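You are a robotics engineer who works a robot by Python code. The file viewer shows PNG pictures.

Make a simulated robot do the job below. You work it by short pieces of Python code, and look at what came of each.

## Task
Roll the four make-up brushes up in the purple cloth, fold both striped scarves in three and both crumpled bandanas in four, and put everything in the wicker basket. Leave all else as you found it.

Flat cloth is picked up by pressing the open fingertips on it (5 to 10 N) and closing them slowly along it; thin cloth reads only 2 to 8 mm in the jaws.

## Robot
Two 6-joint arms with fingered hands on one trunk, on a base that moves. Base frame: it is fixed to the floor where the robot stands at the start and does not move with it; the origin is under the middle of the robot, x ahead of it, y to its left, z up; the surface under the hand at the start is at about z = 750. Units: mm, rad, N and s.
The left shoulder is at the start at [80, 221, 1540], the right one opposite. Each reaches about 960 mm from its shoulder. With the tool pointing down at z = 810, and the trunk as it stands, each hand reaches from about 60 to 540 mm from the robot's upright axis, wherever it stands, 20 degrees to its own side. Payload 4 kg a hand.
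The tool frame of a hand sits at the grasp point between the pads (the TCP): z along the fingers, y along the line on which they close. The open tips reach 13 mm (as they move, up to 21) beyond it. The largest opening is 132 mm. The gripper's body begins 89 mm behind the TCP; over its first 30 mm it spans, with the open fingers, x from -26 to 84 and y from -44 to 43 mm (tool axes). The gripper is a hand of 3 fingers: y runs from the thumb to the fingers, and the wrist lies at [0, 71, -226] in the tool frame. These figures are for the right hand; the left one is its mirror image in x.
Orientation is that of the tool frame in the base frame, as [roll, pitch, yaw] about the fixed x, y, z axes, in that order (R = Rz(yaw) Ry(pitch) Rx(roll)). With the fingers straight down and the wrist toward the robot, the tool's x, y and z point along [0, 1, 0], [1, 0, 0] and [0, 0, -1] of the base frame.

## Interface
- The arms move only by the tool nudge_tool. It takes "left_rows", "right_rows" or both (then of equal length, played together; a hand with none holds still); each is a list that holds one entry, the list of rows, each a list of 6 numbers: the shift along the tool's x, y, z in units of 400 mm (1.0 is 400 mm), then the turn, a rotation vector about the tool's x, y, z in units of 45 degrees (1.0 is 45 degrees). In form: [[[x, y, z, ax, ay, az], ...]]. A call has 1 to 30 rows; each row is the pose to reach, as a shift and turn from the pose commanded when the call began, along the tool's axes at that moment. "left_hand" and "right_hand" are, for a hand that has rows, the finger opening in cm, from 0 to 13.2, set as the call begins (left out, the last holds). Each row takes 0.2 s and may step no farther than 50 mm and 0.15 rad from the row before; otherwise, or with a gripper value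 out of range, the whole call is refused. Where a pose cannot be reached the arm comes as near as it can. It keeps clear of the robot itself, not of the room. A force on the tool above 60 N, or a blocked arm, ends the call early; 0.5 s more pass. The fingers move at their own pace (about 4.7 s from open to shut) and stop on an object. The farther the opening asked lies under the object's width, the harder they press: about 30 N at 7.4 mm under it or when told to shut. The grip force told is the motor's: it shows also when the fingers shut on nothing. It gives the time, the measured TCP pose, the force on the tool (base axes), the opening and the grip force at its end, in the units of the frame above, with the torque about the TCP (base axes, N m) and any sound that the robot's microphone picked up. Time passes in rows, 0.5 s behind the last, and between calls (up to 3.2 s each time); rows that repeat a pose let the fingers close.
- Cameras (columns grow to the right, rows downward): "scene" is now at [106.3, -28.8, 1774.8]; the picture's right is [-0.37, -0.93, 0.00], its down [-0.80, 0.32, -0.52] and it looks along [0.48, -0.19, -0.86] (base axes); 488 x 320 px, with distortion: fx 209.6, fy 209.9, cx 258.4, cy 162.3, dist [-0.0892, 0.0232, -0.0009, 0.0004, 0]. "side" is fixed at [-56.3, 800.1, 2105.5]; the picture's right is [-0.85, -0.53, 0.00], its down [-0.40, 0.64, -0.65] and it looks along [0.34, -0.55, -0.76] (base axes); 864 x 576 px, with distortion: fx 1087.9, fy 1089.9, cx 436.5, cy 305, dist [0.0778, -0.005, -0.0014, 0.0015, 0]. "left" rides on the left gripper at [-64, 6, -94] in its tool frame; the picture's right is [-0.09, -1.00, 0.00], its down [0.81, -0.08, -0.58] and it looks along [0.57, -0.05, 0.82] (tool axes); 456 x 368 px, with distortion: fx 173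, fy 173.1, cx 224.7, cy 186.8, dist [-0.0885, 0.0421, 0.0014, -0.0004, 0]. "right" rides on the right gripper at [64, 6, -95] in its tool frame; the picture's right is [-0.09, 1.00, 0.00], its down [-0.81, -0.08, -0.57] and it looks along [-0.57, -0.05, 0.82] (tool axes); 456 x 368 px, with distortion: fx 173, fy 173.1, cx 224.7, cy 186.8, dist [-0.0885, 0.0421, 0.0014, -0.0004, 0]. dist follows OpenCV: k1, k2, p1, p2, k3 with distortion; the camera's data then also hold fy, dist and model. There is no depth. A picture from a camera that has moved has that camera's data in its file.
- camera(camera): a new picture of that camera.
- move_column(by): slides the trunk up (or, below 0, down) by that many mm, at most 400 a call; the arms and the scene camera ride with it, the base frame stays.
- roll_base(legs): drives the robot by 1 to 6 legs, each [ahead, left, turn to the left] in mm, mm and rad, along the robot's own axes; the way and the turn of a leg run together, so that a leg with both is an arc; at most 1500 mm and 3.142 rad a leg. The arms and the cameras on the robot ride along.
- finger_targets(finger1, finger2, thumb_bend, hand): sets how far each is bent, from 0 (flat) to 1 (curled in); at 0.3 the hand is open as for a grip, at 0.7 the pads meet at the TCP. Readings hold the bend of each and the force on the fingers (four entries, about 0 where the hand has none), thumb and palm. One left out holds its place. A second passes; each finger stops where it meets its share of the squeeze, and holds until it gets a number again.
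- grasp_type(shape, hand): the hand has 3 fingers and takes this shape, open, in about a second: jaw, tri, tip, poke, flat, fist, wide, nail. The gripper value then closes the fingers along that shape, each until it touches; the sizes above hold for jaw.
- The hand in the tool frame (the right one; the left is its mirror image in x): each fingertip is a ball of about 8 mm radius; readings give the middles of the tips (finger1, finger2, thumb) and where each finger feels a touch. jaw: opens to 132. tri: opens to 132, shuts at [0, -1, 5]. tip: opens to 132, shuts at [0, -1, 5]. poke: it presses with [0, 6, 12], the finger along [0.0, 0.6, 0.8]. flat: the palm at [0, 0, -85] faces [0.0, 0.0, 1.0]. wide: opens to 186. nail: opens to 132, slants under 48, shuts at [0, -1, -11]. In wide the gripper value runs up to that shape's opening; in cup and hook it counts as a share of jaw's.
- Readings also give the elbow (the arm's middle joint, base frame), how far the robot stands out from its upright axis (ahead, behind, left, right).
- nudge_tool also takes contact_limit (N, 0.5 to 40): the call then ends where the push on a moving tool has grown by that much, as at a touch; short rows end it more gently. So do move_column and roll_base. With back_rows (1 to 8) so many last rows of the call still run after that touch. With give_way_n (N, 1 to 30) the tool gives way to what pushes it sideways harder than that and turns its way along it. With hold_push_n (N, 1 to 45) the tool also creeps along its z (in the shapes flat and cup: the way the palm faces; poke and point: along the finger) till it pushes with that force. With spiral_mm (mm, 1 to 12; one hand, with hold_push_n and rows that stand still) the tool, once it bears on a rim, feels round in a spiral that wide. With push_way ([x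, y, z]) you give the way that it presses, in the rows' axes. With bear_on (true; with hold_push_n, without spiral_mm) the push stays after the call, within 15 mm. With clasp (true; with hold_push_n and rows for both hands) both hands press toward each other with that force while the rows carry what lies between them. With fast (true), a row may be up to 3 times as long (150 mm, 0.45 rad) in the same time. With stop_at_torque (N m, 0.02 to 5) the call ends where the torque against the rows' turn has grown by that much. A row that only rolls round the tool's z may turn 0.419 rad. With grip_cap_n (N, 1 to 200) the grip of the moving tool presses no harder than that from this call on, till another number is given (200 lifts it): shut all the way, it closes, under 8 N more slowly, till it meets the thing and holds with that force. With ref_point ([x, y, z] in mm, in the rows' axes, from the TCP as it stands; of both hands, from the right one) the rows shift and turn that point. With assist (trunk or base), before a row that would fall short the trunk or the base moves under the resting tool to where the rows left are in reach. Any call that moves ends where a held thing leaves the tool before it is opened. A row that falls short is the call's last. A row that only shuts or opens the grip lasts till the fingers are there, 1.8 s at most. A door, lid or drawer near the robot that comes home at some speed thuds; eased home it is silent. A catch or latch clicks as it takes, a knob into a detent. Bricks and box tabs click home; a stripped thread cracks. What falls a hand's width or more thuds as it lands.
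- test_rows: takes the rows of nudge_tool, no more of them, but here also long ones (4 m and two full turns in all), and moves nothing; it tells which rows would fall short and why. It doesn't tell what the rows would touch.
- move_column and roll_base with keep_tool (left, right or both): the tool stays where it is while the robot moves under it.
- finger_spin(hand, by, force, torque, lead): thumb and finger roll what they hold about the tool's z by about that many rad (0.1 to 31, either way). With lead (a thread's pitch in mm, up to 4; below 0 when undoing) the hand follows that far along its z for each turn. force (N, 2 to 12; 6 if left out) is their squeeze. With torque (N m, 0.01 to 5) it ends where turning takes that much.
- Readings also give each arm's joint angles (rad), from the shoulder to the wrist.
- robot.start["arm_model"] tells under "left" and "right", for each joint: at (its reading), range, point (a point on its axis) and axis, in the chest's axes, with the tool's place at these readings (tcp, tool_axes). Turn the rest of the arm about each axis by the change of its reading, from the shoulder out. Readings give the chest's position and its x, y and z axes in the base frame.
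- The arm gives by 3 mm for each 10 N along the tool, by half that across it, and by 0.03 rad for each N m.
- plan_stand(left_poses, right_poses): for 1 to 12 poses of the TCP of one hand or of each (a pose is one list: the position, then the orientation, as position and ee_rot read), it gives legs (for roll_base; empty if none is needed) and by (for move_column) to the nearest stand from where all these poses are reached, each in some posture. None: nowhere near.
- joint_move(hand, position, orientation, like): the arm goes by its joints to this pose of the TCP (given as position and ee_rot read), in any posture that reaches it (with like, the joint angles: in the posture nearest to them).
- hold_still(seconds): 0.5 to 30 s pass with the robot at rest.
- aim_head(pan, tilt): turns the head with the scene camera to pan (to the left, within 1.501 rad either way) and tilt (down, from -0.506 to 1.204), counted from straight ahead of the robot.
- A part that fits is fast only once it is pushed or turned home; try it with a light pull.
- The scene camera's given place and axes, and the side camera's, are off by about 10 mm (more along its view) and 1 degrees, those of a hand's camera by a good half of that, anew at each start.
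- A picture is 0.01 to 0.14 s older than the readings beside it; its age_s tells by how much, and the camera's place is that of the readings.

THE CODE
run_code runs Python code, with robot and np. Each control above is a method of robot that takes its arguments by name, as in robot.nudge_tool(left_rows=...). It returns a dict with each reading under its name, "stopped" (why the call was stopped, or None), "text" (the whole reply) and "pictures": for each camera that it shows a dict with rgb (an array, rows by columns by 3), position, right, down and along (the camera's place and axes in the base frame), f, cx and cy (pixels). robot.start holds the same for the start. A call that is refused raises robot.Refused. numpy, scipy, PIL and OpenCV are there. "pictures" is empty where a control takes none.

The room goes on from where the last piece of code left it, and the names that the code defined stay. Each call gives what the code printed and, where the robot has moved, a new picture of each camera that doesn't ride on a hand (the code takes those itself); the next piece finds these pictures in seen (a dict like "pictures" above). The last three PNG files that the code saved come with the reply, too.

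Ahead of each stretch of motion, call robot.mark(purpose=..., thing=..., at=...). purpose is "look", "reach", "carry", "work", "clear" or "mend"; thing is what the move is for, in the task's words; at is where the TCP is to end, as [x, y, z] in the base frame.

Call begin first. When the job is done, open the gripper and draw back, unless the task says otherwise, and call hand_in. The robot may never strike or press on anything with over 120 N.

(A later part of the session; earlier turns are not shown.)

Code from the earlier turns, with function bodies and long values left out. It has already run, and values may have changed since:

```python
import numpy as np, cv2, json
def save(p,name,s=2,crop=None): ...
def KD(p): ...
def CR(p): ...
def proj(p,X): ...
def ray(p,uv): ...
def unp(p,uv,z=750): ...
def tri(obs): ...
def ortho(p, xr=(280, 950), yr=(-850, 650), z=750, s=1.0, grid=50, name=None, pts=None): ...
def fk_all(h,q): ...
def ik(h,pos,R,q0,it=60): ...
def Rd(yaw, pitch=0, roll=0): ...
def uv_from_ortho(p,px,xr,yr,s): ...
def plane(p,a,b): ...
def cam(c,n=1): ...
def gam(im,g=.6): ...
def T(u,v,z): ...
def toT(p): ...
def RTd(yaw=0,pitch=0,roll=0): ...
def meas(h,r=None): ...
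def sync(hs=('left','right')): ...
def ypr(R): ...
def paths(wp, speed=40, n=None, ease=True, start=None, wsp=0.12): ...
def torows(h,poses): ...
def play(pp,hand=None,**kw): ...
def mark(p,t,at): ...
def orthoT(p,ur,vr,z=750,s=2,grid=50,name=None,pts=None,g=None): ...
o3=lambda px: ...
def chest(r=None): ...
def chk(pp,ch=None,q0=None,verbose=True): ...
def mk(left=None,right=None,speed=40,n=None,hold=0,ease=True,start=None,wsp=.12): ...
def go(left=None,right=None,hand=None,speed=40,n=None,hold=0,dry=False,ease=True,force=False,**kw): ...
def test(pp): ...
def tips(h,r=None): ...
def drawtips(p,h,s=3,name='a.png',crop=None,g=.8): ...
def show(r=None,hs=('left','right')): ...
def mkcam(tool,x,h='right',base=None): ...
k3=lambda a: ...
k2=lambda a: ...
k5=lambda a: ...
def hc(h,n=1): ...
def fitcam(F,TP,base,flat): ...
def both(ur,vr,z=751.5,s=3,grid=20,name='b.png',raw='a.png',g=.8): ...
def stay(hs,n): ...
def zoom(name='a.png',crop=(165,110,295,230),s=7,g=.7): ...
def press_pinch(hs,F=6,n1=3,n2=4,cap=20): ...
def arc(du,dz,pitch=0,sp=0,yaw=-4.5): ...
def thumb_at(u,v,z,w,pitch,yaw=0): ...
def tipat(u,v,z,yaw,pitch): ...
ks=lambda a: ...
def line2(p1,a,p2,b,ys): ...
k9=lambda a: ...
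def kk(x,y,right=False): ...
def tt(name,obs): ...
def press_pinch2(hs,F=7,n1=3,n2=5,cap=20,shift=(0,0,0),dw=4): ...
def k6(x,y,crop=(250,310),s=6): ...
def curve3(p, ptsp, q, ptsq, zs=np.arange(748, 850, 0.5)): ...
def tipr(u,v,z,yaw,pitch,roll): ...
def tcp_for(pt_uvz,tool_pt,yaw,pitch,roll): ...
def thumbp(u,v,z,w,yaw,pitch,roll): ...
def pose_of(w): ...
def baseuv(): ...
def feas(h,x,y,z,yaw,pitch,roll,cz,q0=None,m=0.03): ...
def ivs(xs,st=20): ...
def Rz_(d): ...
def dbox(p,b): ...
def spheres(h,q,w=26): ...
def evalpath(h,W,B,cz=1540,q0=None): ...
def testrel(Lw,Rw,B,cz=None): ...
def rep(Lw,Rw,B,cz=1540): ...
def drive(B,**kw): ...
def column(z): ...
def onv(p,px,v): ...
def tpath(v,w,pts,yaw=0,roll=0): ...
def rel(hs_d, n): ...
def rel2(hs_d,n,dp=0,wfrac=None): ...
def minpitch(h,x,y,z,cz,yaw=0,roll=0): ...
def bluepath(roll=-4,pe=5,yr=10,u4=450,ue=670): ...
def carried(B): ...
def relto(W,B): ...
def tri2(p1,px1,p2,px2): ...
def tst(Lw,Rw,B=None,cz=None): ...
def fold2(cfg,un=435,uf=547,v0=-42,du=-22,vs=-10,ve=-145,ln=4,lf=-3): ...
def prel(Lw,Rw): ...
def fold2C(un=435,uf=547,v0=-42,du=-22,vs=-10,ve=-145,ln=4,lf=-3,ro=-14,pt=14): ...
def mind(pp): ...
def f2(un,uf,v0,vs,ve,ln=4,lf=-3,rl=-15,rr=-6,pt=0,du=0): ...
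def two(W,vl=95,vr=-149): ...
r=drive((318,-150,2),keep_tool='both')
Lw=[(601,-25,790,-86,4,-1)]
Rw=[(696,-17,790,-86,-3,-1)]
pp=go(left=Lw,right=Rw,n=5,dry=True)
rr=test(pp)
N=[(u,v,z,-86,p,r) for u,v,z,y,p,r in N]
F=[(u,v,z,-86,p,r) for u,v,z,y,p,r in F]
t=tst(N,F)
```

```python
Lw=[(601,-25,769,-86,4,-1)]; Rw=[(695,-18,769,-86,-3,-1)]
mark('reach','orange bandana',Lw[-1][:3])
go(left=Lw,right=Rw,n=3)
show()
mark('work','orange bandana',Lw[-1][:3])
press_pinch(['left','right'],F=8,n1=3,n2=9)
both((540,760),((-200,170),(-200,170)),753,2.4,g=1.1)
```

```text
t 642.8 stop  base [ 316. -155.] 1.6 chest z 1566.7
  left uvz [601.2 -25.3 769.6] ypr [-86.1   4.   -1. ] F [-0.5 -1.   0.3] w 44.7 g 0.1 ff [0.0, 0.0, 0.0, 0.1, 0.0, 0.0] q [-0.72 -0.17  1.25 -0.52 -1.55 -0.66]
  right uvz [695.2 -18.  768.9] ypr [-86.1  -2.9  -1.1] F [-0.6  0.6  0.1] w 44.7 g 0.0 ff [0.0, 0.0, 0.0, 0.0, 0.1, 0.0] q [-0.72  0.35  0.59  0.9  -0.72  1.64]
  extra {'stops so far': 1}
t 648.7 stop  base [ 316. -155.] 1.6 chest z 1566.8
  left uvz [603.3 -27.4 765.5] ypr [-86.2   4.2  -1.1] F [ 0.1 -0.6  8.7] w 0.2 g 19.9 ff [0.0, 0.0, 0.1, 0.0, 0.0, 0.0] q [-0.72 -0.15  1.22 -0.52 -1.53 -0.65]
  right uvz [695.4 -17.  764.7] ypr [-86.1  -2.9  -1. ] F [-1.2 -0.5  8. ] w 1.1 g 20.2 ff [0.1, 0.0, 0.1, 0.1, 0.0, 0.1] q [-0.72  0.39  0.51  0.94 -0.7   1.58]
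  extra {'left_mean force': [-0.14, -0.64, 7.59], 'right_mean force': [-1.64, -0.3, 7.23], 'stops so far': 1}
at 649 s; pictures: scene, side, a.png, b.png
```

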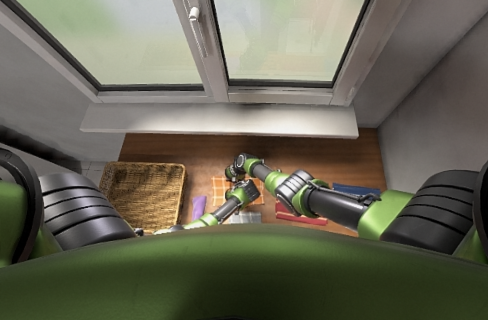

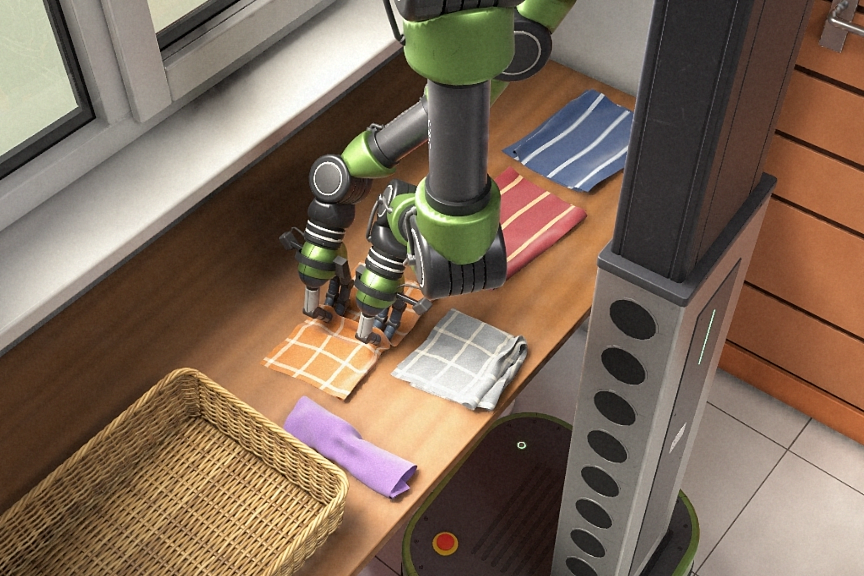

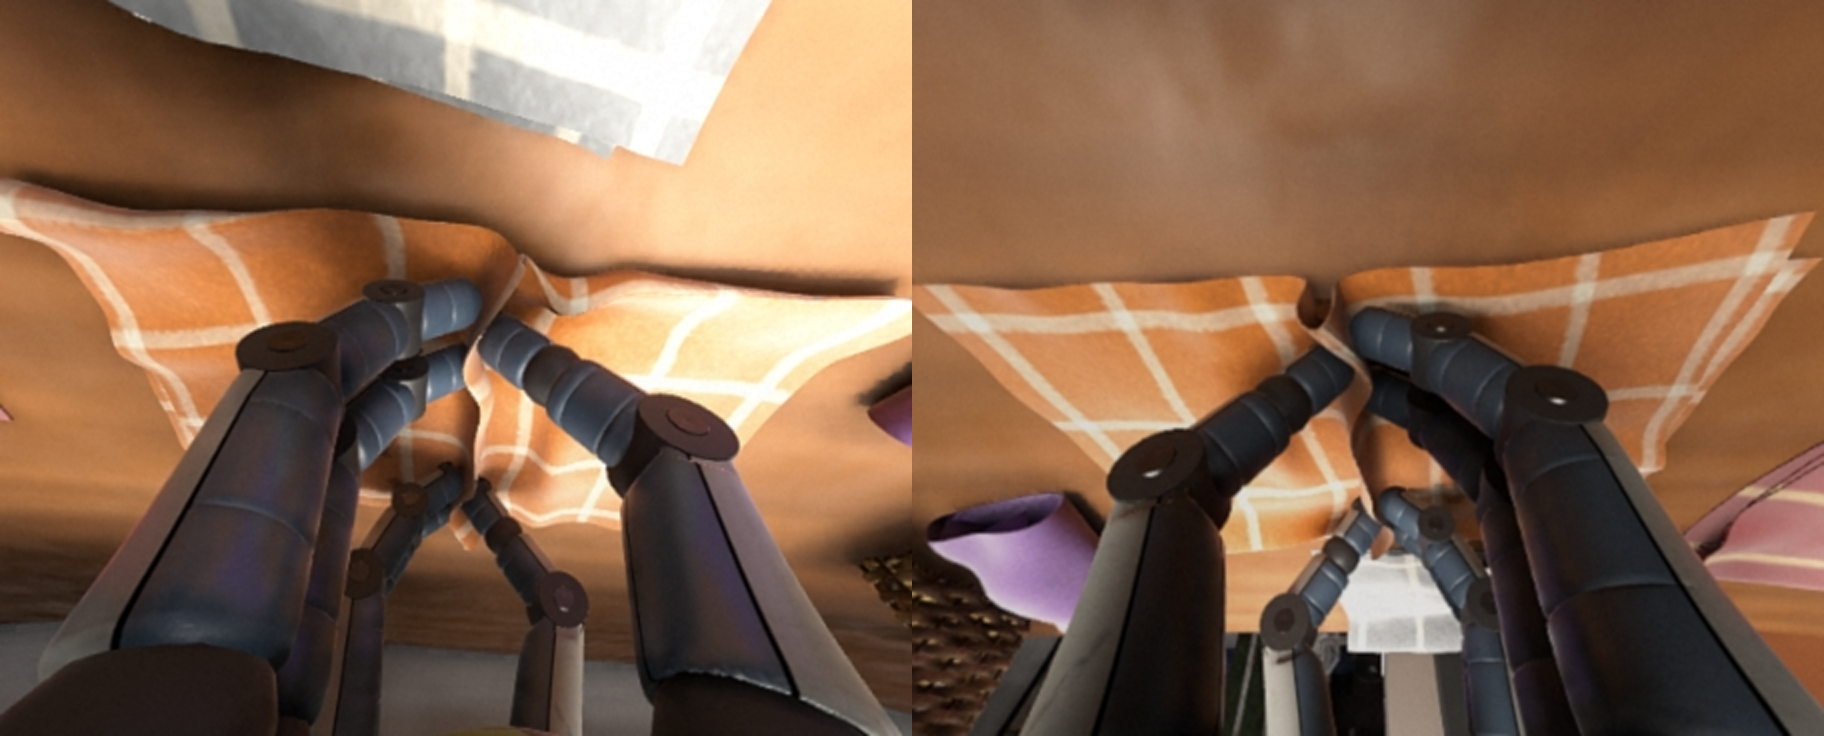

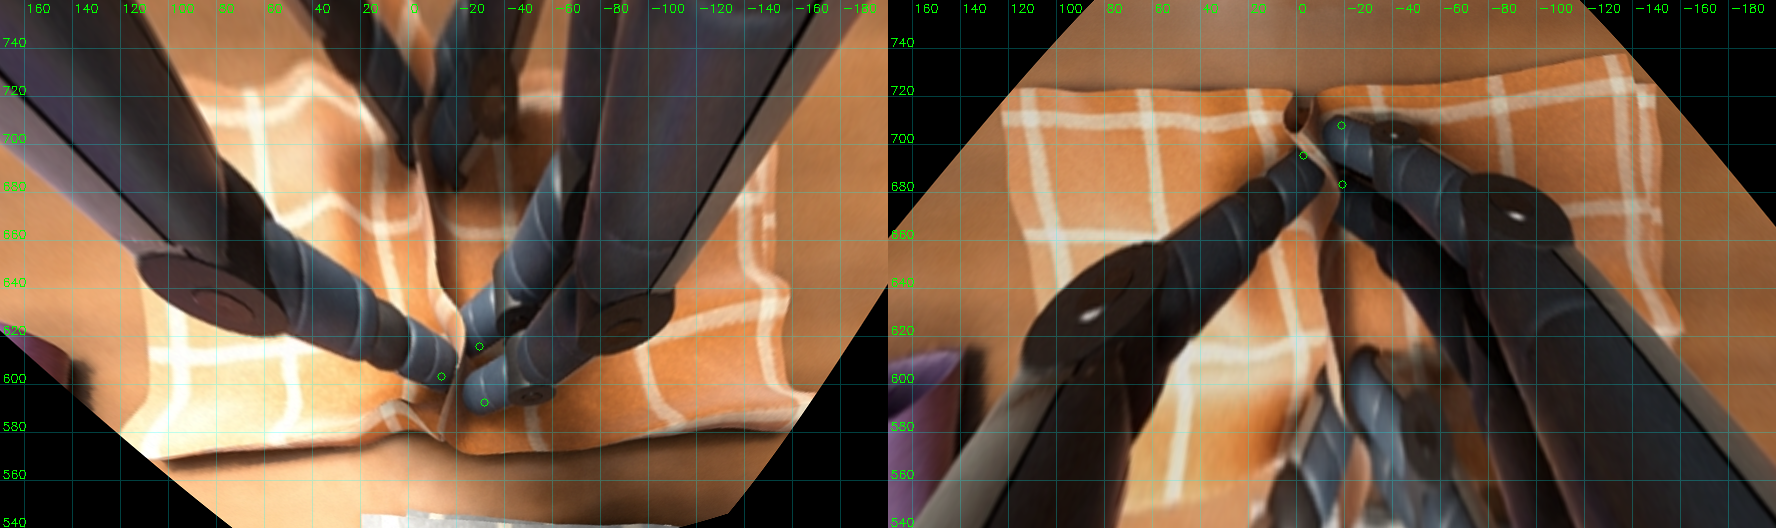

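```python
Lw=[(602,-26,800,-86,4,-4),(601,-18,865,-87,4,-11),(601,20,912,-89,4,-16),(601,48,917,-90,4,-16)]
Rw=[(696,-17,800,-86,-3,-2),(697,-12,865,-87,-3,-5),(697,22,912,-89,-3,-7),(697,48,917,-90,-3,-7)]
pp=go(left=Lw,right=Rw,n=13,dry=True); print(mind(pp)); rr=test(pp)
t=tst(Lw,Rw); print(t)
if 'every' in rr['text'] and 'every' in t[0]:
    mark('work','orange bandana',Lw[-1][:3])
    play(pp); show()
both(None,None,g=1.0)
sd=cam('side',3); save(sd,'c.png',3,(170,130,520,430))
```

```text
chk left 13 rows; bad [] margin(rad,joint,row) (0.38, 5.0, 6.0) maxdq 0.09
 chk right 13 rows; bad [] margin(rad,joint,row) (0.49, 3.0, 0.0) maxdq 0.16
[34 34 35 36 36 37 37 37 37 38 38 38 38]
test 13 rows: ['every row is in reach']
['every row is in reach']
t 651.9 stop  base [ 316. -155.] 1.6 chest z 1566.7
  left uvz [600.4  49.7 917.4] ypr [-89.6   3.7 -16. ] F [ 1.7 -0.7  0.4] w 0.0 g 19.7 ff [0.0, 0.1, 0.1, 0.0, 0.0, 0.1] q [-0.18 -0.48  1.98 -0.42 -1.52 -1.36]
  right uvz [695.2  46.4 916.9] ypr [-89.7  -3.2  -7.2] F [-4.1  0.6 -0.5] w 0.6 g 19.9 ff [0.0, 0.0, 0.0, 0.0, 0.0, 0.0] q [-0.85  0.29  1.18  0.44 -1.09  2.34]
  extra {'stops so far': 1}
at 653 s; pictures: scene, side, a.png, c.png
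```

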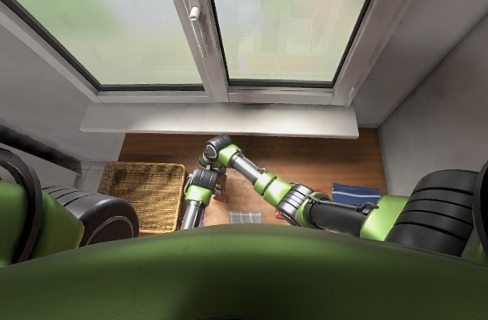

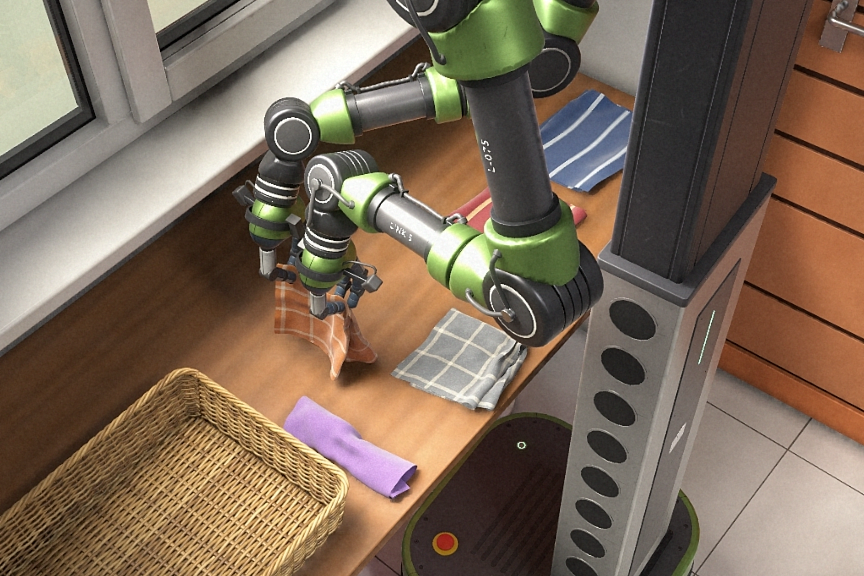

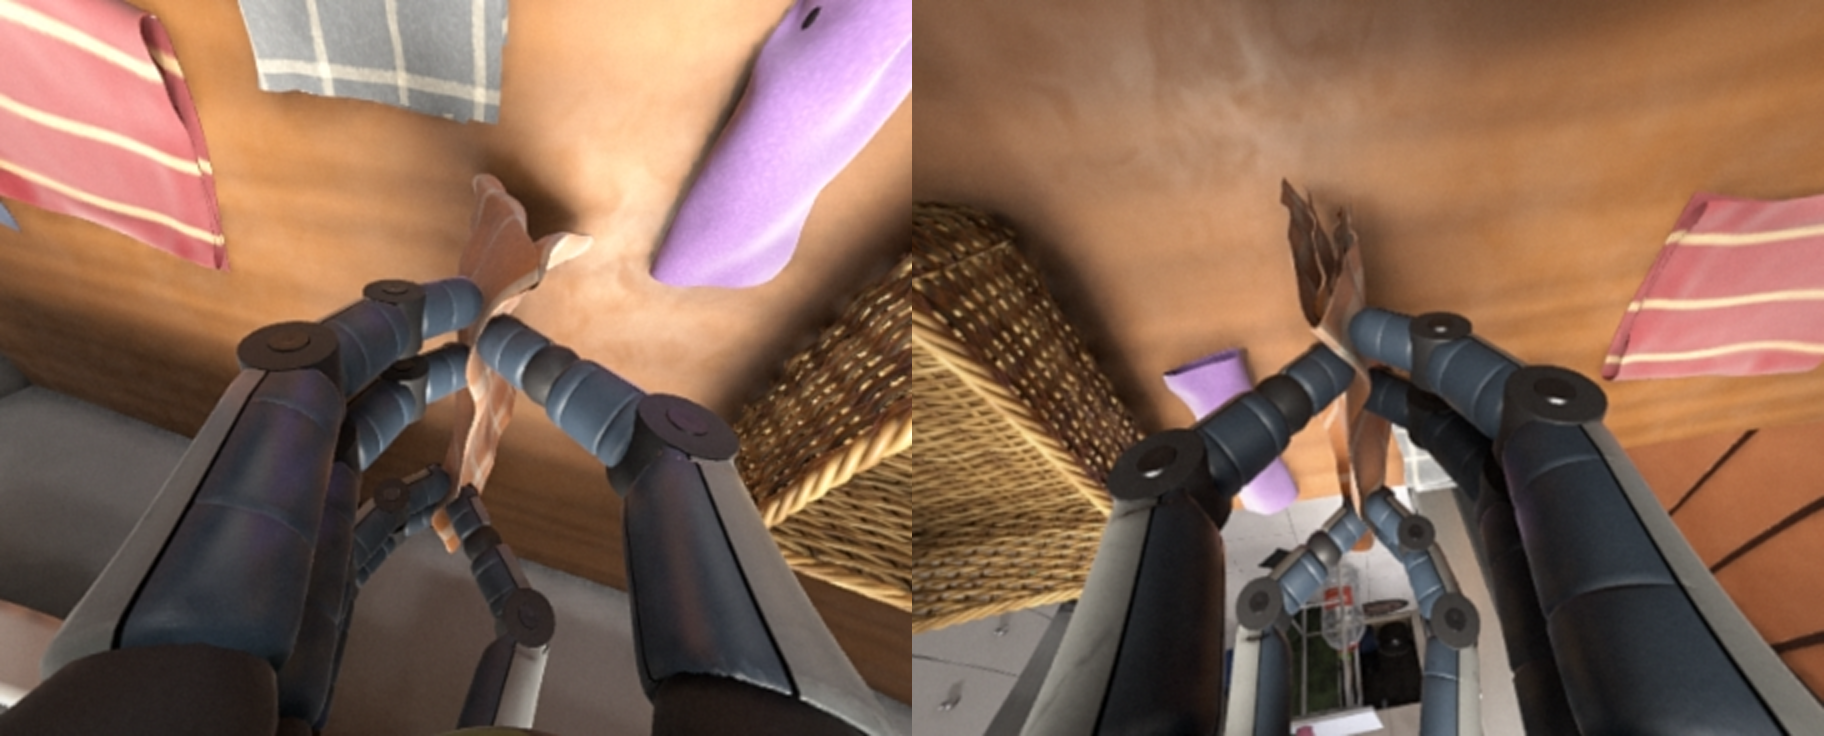

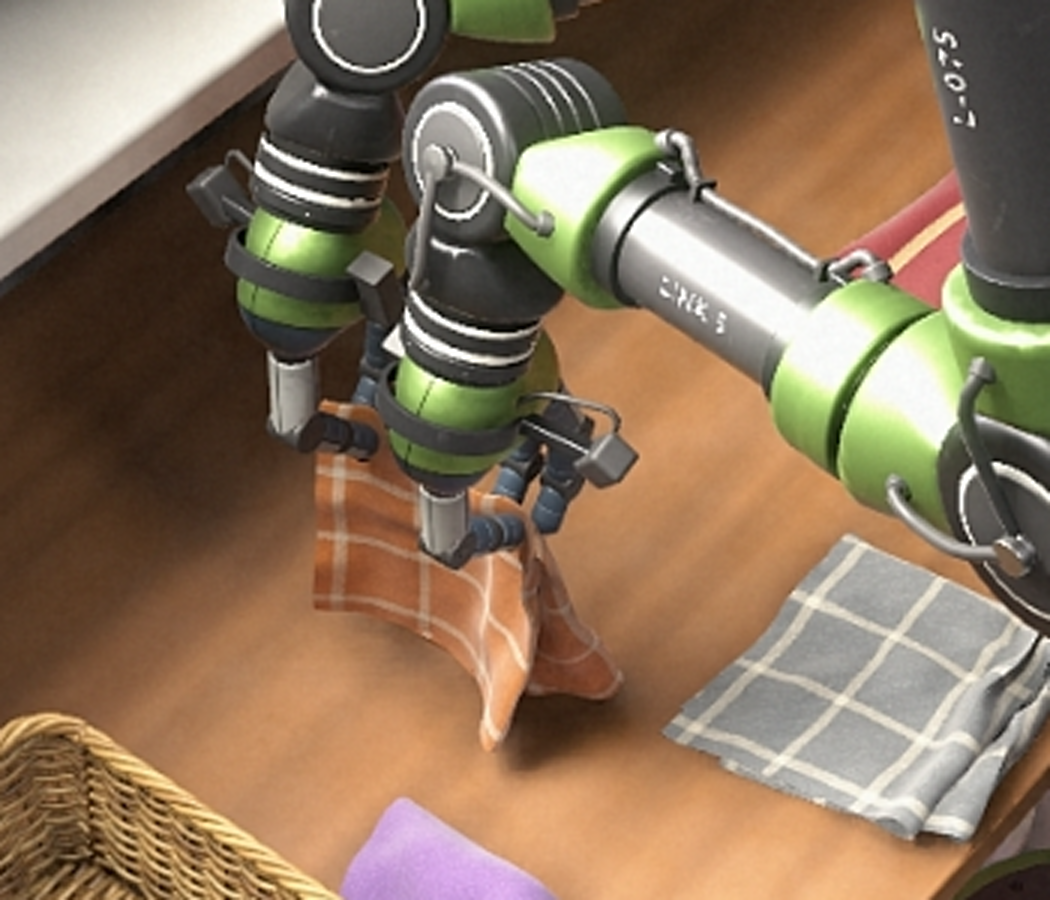

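```python
def lay2(ve,du=6,vs=48):
    W=[(0,vs-22,903,1),(du*.6,vs-60,887,1),(du,(vs-60+ve)/2,833,.8),(du,ve,779,.5),(du,ve-20,779,.3),(du,ve-42,781,.2),(du,ve-48,810,.3)]
    N=[(601+d,v,z,-90,4,-16*k) for d,v,z,k in W]; F=[(696+d,v,z,-90,-3,-7*k) for d,v,z,k in W]
    return N,F
for ve,du in ((-112,6),(-112,0),(-100,6)):
    N,F=lay2(ve,du); print(ve,du,tst(N,F))
```

```text
-112 6 ['left hand would fall short: row 6, 7 (row 6: the arm would meet the other arm; short by 12.0 mm and 0.017 rad; another posture of the arm reaches the ']
-112 0 ['left hand would fall short: row 6, 7 (row 6: the arm would meet the other arm; short by 4.0 mm and 0.0 rad; another posture of the arm reaches the las']
-100 6 ['left hand would fall short: row 7 (row 7: the arm would meet the other arm; short by 23.0 mm and 0.017 rad; another posture of the arm reaches the las']
at 657 s; pictures: scene, side
```

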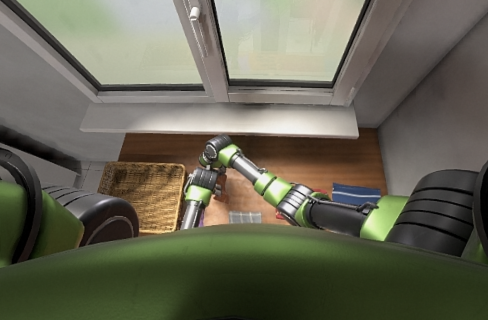

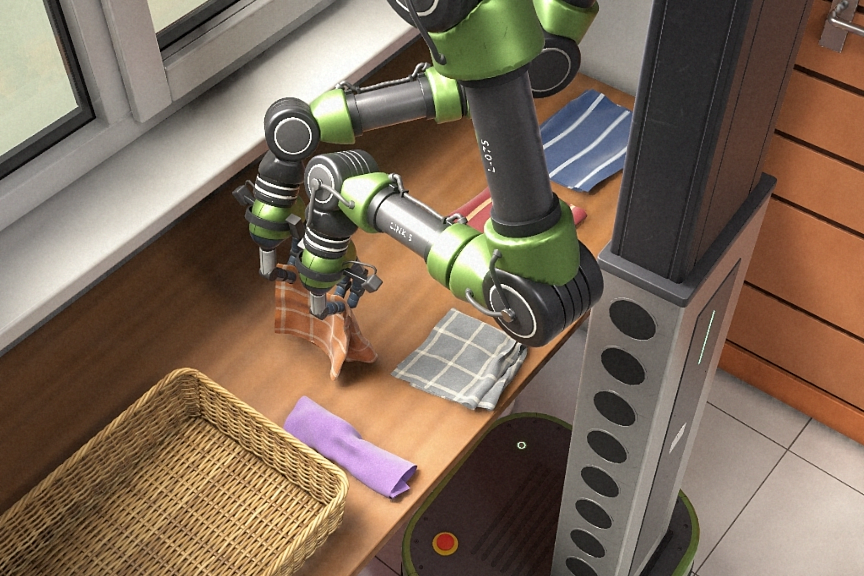

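```python
def lay2(ve,du=6,vs=48,pe=8,rl=-8,rr=0):
    W=[(0,vs-22,903,1),(du*.6,vs-60,887,.9),(du,(vs-60+ve)/2,833,.5),(du,ve,779,0),(du,ve-20,779,0),(du,ve-42,781,0),(du,ve-48,810,0)]
    N=[(601+d,v,z,-90,pe+(4-pe)*k,rl+(-16-rl)*k) for d,v,z,k in W]; F=[(696+d,v,z,-90,-3,rr+(-7-rr)*k) for d,v,z,k in W]
    return N,F
for a in (dict(pe=8,rl=-8,rr=0),dict(pe=10,rl=-3,rr=0),dict(pe=12,rl=0,rr=3),dict(pe=14,rl=0,rr=0)):
    N,F=lay2(-112,6,**a); print(a,tst(N,F))
```

```text
{'pe': 8, 'rl': -8, 'rr': 0} ['every row is in reach']
{'pe': 10, 'rl': -3, 'rr': 0} ['every row is in reach']
{'pe': 12, 'rl': 0, 'rr': 3} ['every row is in reach']
{'pe': 14, 'rl': 0, 'rr': 0} ['every row is in reach']
at 660 s; pictures: scene, side
```

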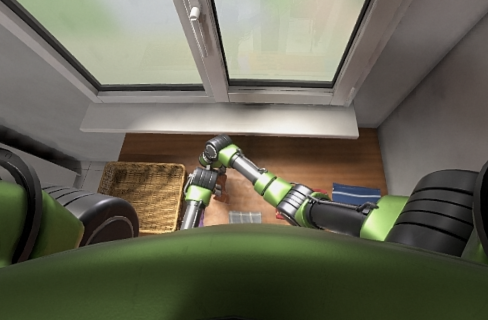

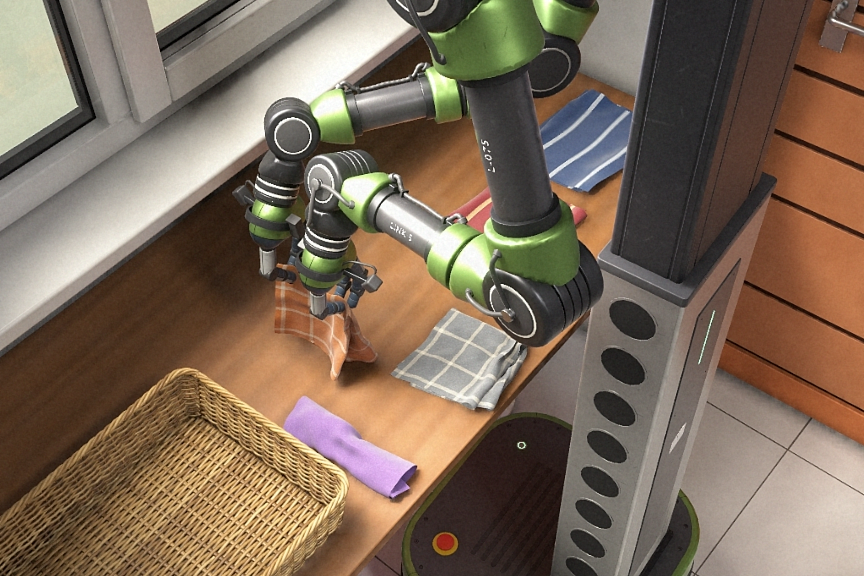

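```python
N,F=lay2(-112,6,pe=10,rl=-3,rr=0)
pp=go(left=N[:4],right=F[:4],n=14,dry=True); print(mind(pp))
for p,R in pp['left']: print(np.round(toT(p)),end=' ')
mark('work','orange bandana',N[3][:3])
play({h:pp[h][:7] for h in pp}); show()
both(None,None,g=1.0)
sd=cam('side',3); save(sd,'c.png',3,(200,150,520,430))
```

```text
chk left 14 rows; bad [] margin(rad,joint,row) (0.41, 5.0, 6.0) maxdq 0.09
 chk right 14 rows; bad [] margin(rad,joint,row) (0.68, 6.0, 0.0) maxdq 0.08
[38 37 37 38 38 39 40 41 42 43 44 45 46 47]
[601.  42. 913.] [601.  30. 905.] [602.  14. 898.] [604.  -2. 892.] [605. -16. 884.] [606. -29. 873.] [606. -40. 860.] [607. -51. 846.] [607. -62. 833.] [607. -74. 820.] [607. -86. 808.] [607. -97. 795.] [ 607. -107.  784.] [ 607. -112.  779.] t 662.1 stop  base [ 316. -155.] 1.6 chest z 1566.7
  left uvz [606.  -38.8 859.7] ypr [-90.1   5.9 -11.9] F [ 1.5 -0.1  0.5] w 0.0 g 20.2 ff [0.2, 0.1, 0.0, 0.0, 0.0, 0.1] q [-0.64 -0.35  1.71 -0.45 -1.59 -0.88]
  right uvz [700.1 -41.2 859.5] ypr [-89.7  -3.4  -4.7] F [-3.   0.3 -0.3] w 0.6 g 20.1 ff [0.0, 0.0, 0.1, 0.0, 0.0, 0.0] q [-0.7   0.14  1.22  0.57 -1.03  2.1 ]
  extra {'stops so far': 1}
at 663 s; pictures: scene, side, a.png, c.png
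```

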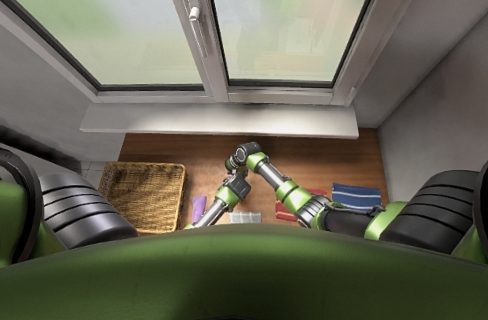

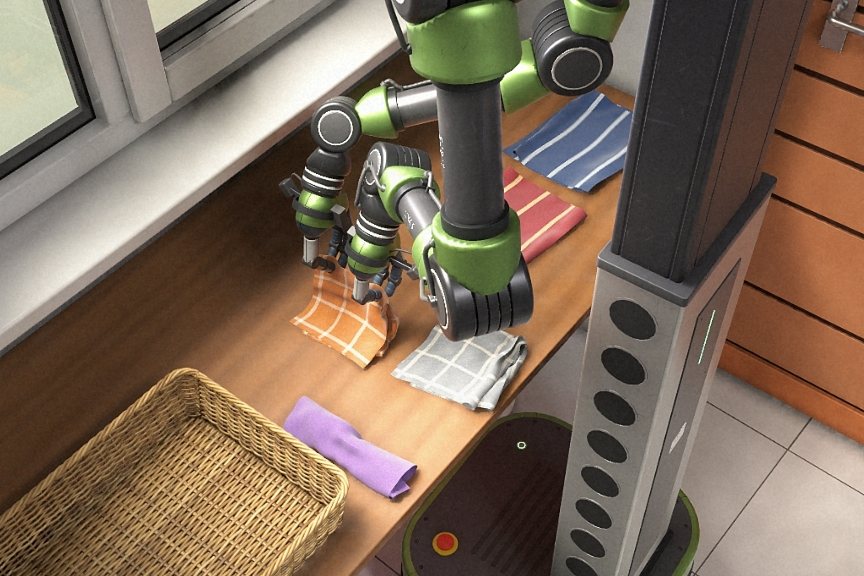

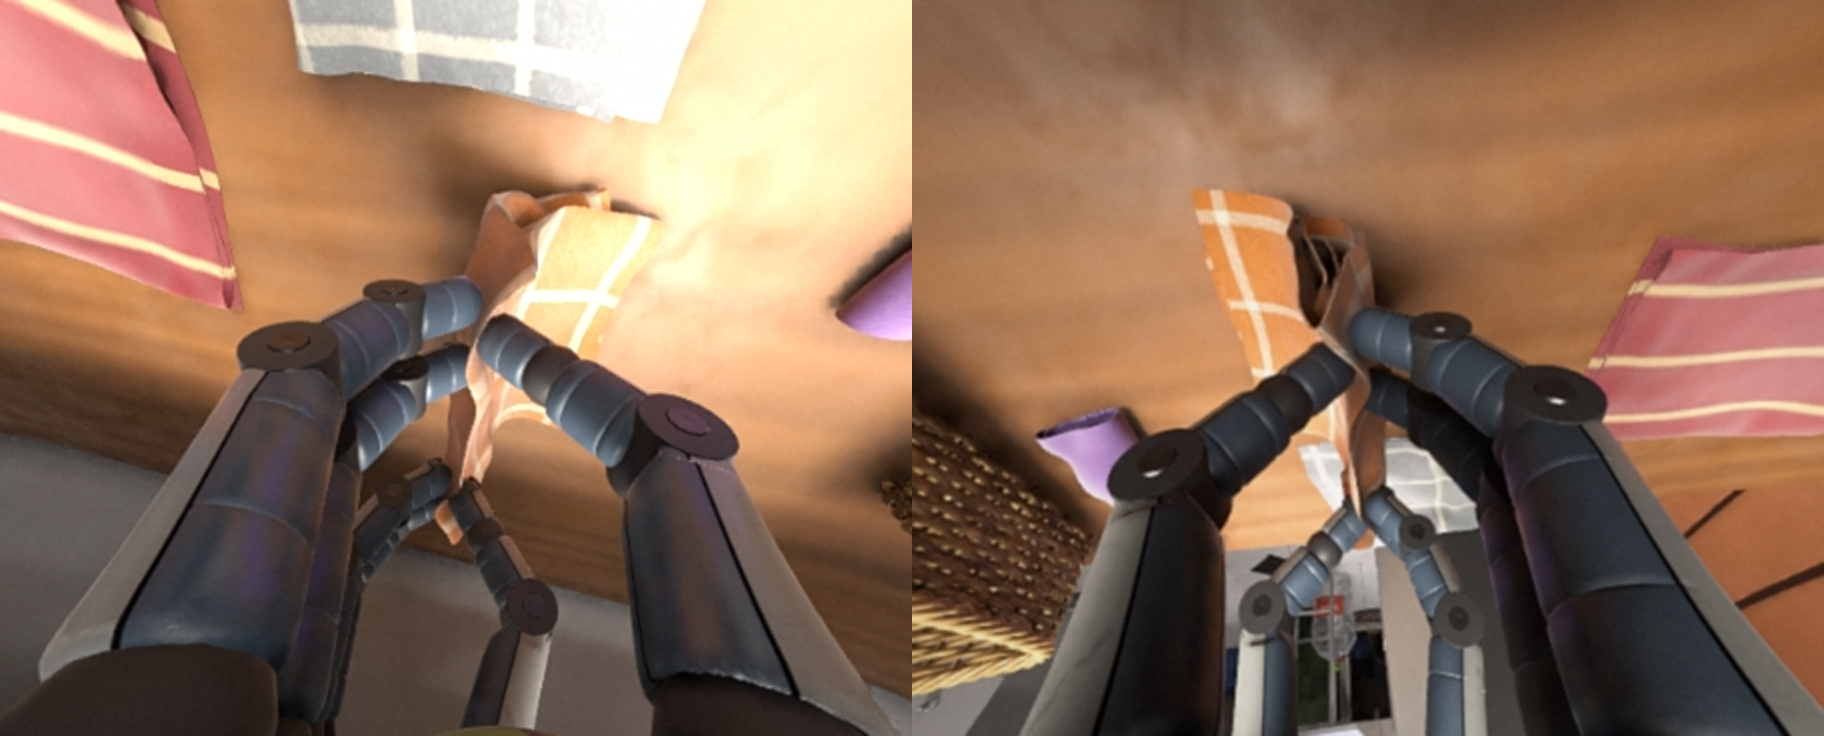

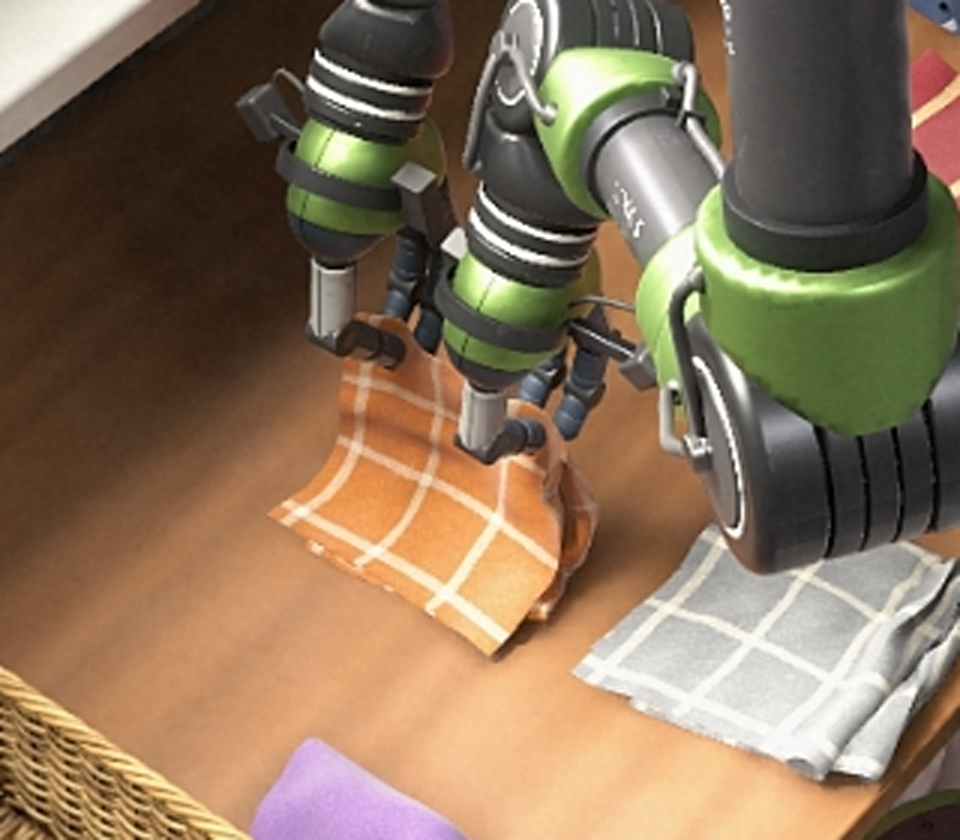

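```python
play({h:pp[h][7:] for h in pp}); show()
both((540,760),((-200,100),(-200,100)),756,3,g=1.1)
sd=cam('side',3); save(sd,'c.png',3,(200,150,520,430))
```

```text
t 668.4 stop  base [ 316. -155.] 1.6 chest z 1566.7
  left uvz [ 606.4 -110.7  778.4] ypr [-89.9   9.8  -2.9] F [ 1.6 -0.1  0.8] w 0.0 g 19.6 ff [0.0, 0.1, 0.0, 0.0, 0.0, 0.0] q [-0.96 -0.07  1.18 -0.48 -1.59 -0.46]
  right uvz [ 701.1 -113.5  778.7] ypr [-89.8  -3.3  -0.2] F [-3.8  0.9 -0.1] w 0.6 g 20.5 ff [0.0, 0.0, 0.0, 0.0, 0.0, 0.0] q [-0.51  0.11  0.98  0.81 -0.91  1.67]
  extra {'stops so far': 1}
at 668 s; pictures: scene, side, a.png, b.png, c.png
```

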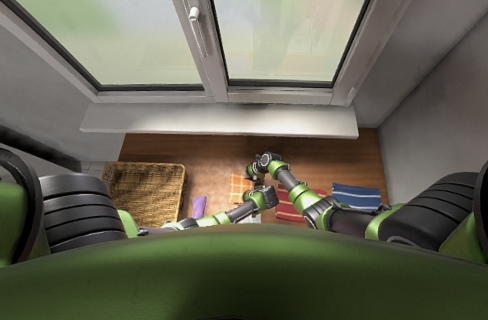

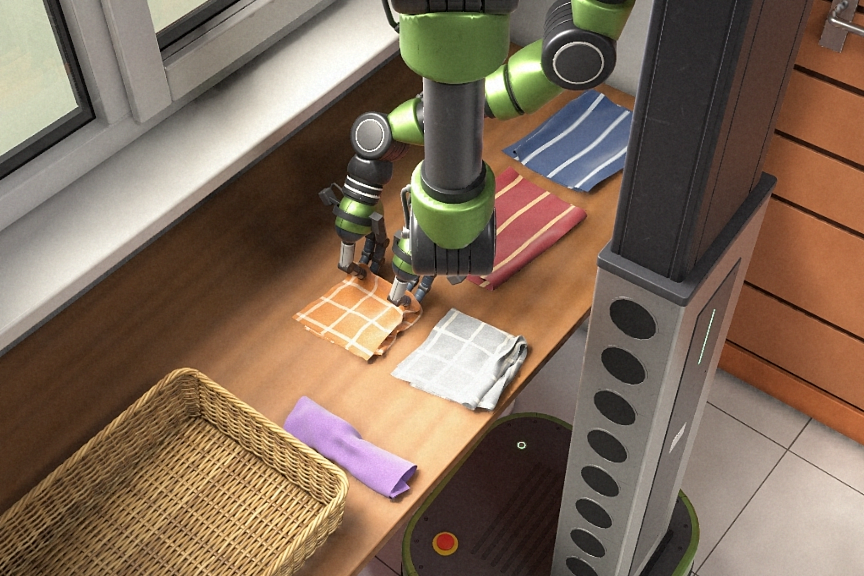

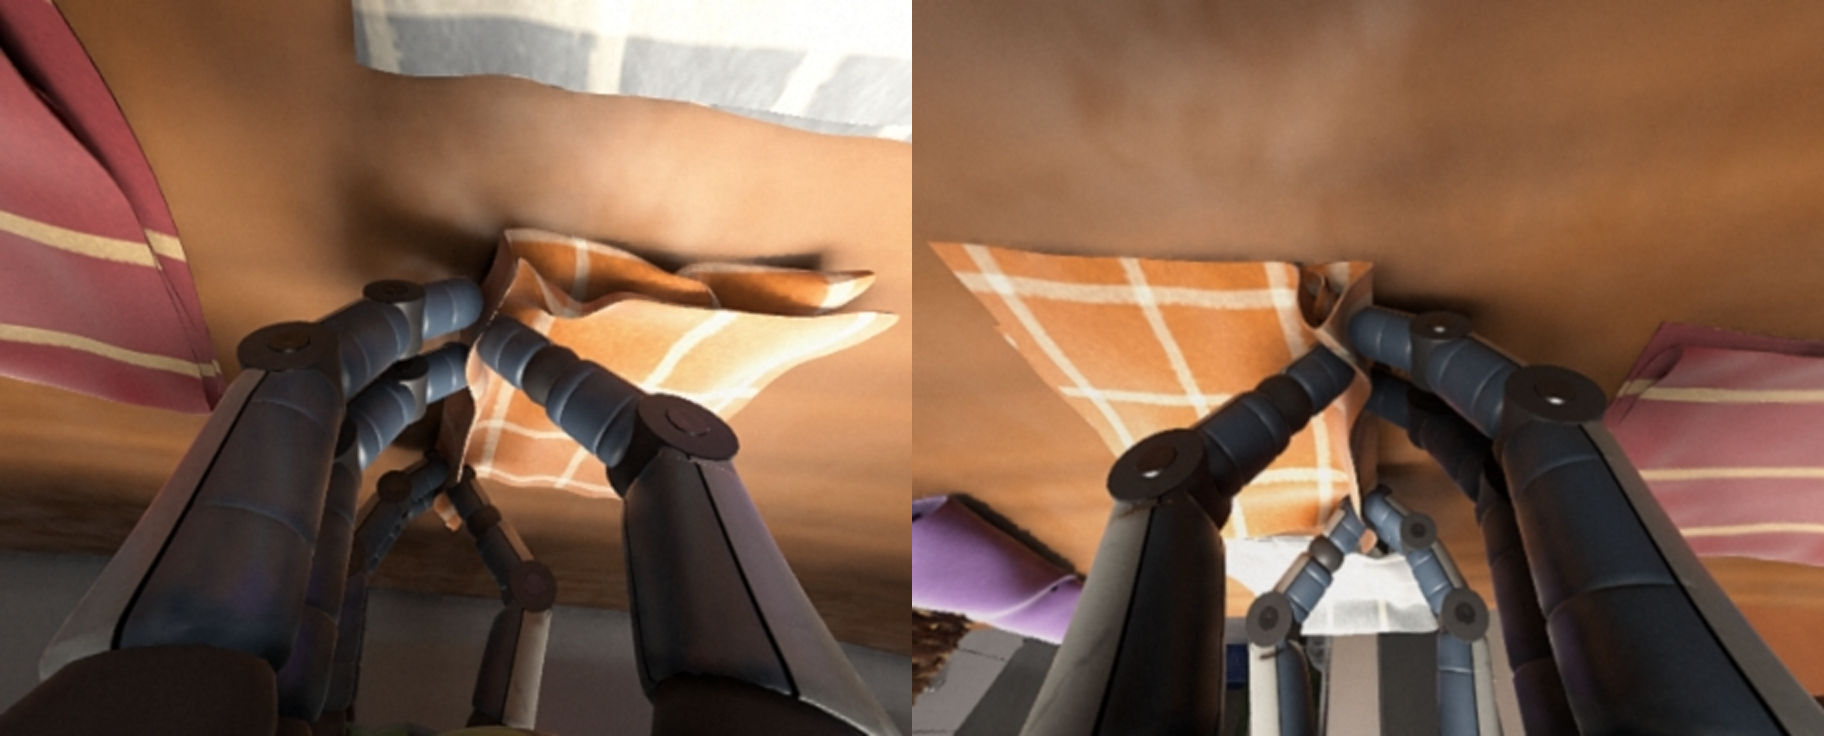

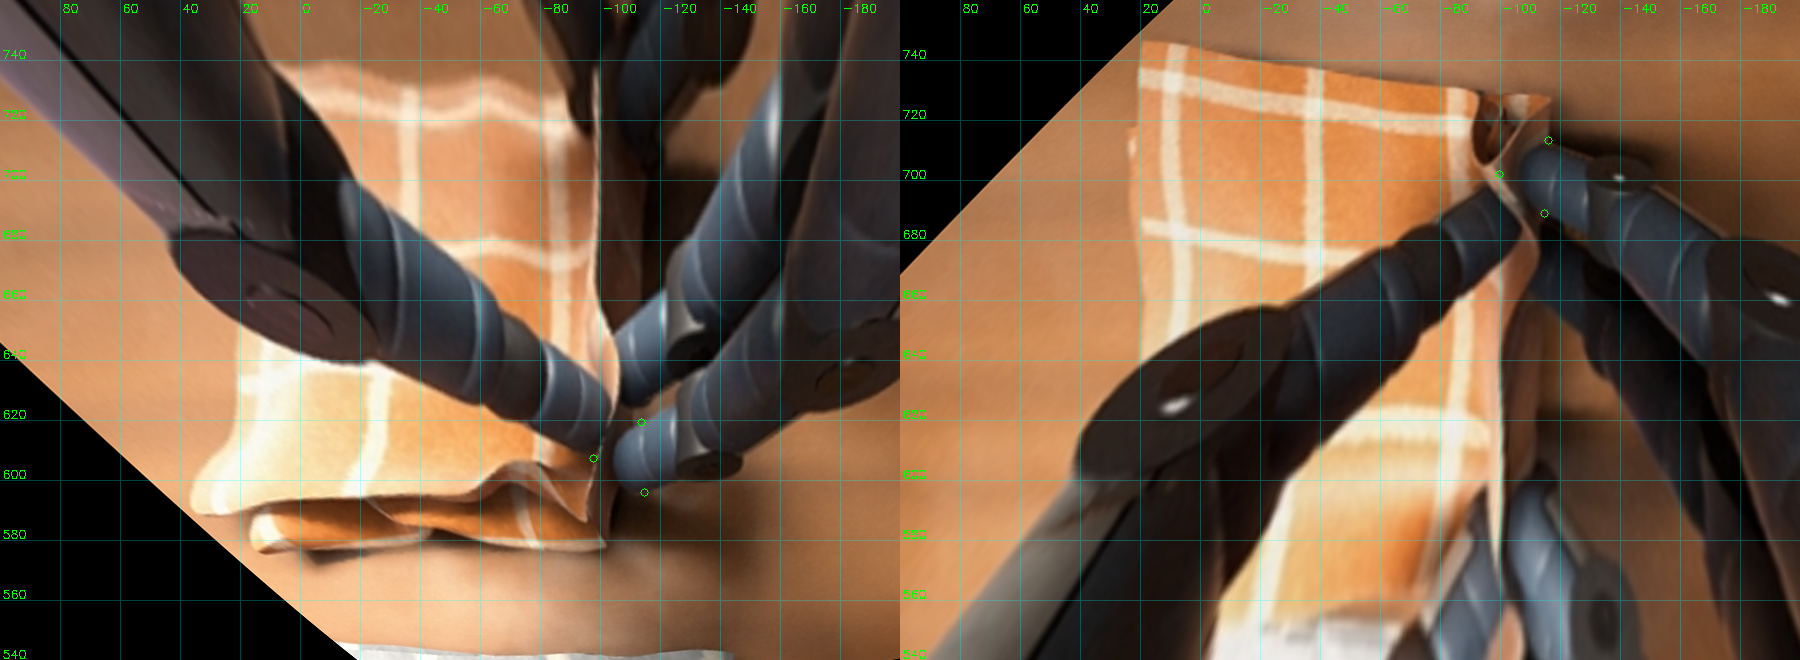

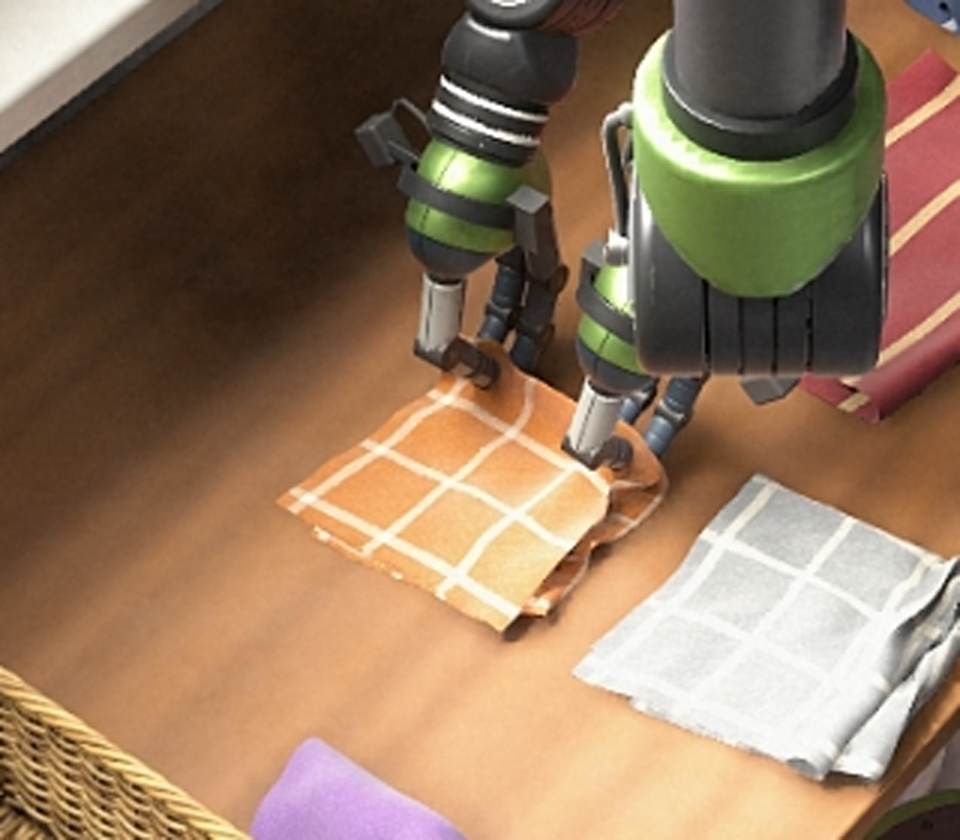

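```python
N2=[(607,-132,778,-90,10,-3),(607,-154,779,-90,10,-3),(605,-162,790,-90,11,-3),(598,-158,815,-90,13,-5)]
F2=[(702,-132,778,-90,-3,0),(702,-154,779,-90,-3,0),(704,-162,790,-90,-3,0),(708,-166,815,-90,-3,0)]
pp=go(left=N2,right=F2,n=13,dry=True,ease=False); rr=test(pp); t=tst(N2,F2); print(t)
for p,R in pp['left']: print(np.round(toT(p)),end=' ')
if 'every' in rr['text'] and 'every' in t[0]:
    mark('clear','orange bandana',N2[-1][:3])
    play(pp,hand={'left':44,'right':44}); show()
both((540,760),((-200,100),(-200,100)),756,3,g=1.1)
sd=cam('side',3); save(sd,'c.png',3,(230,150,550,430))
```

```text
chk left 13 rows; bad [] margin(rad,joint,row) (0.31, 5.0, 12.0) maxdq 0.05
 chk right 13 rows; bad [] margin(rad,joint,row) (0.91, 5.0, 12.0) maxdq 0.03
test 13 rows: ['every row is in reach']
['every row is in reach']
[ 607. -118.  778.] [ 607. -125.  778.] [ 607. -131.  778.] [ 607. -137.  778.] [ 607. -144.  778.] [ 607. -151.  779.] [ 607. -156.  780.] [ 606. -160.  785.] [ 605. -162.  791.] [ 603. -162.  796.] [ 602. -161.  802.] [ 600. -160.  809.] [ 598. -158.  815.] t 671.6 stop  base [ 316. -155.] 1.6 chest z 1566.7
  left uvz [ 597.1 -156.7  814. ] ypr [-89.9  12.8  -4.7] F [-1.  -0.7  0.9] w 43.9 g 0.0 ff [0.0, 0.0, 0.0, 0.1, 0.0, 0.0] q [-1.09 -0.07  1.3  -0.45 -1.7  -0.37]
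  right uvz [ 707.9 -167.8  815.1] ypr [-89.8  -3.3  -0.3] F [-0.7  0.1 -0.7] w 44.7 g 0.0 ff [0.0, 0.0, 0.0, 0.1, 0.0, 0.0] q [-0.36 -0.01  1.24  0.75 -1.1   1.68]
  extra {'stops so far': 1}
at 672 s; pictures: scene, side, a.png, b.png, c.png
```

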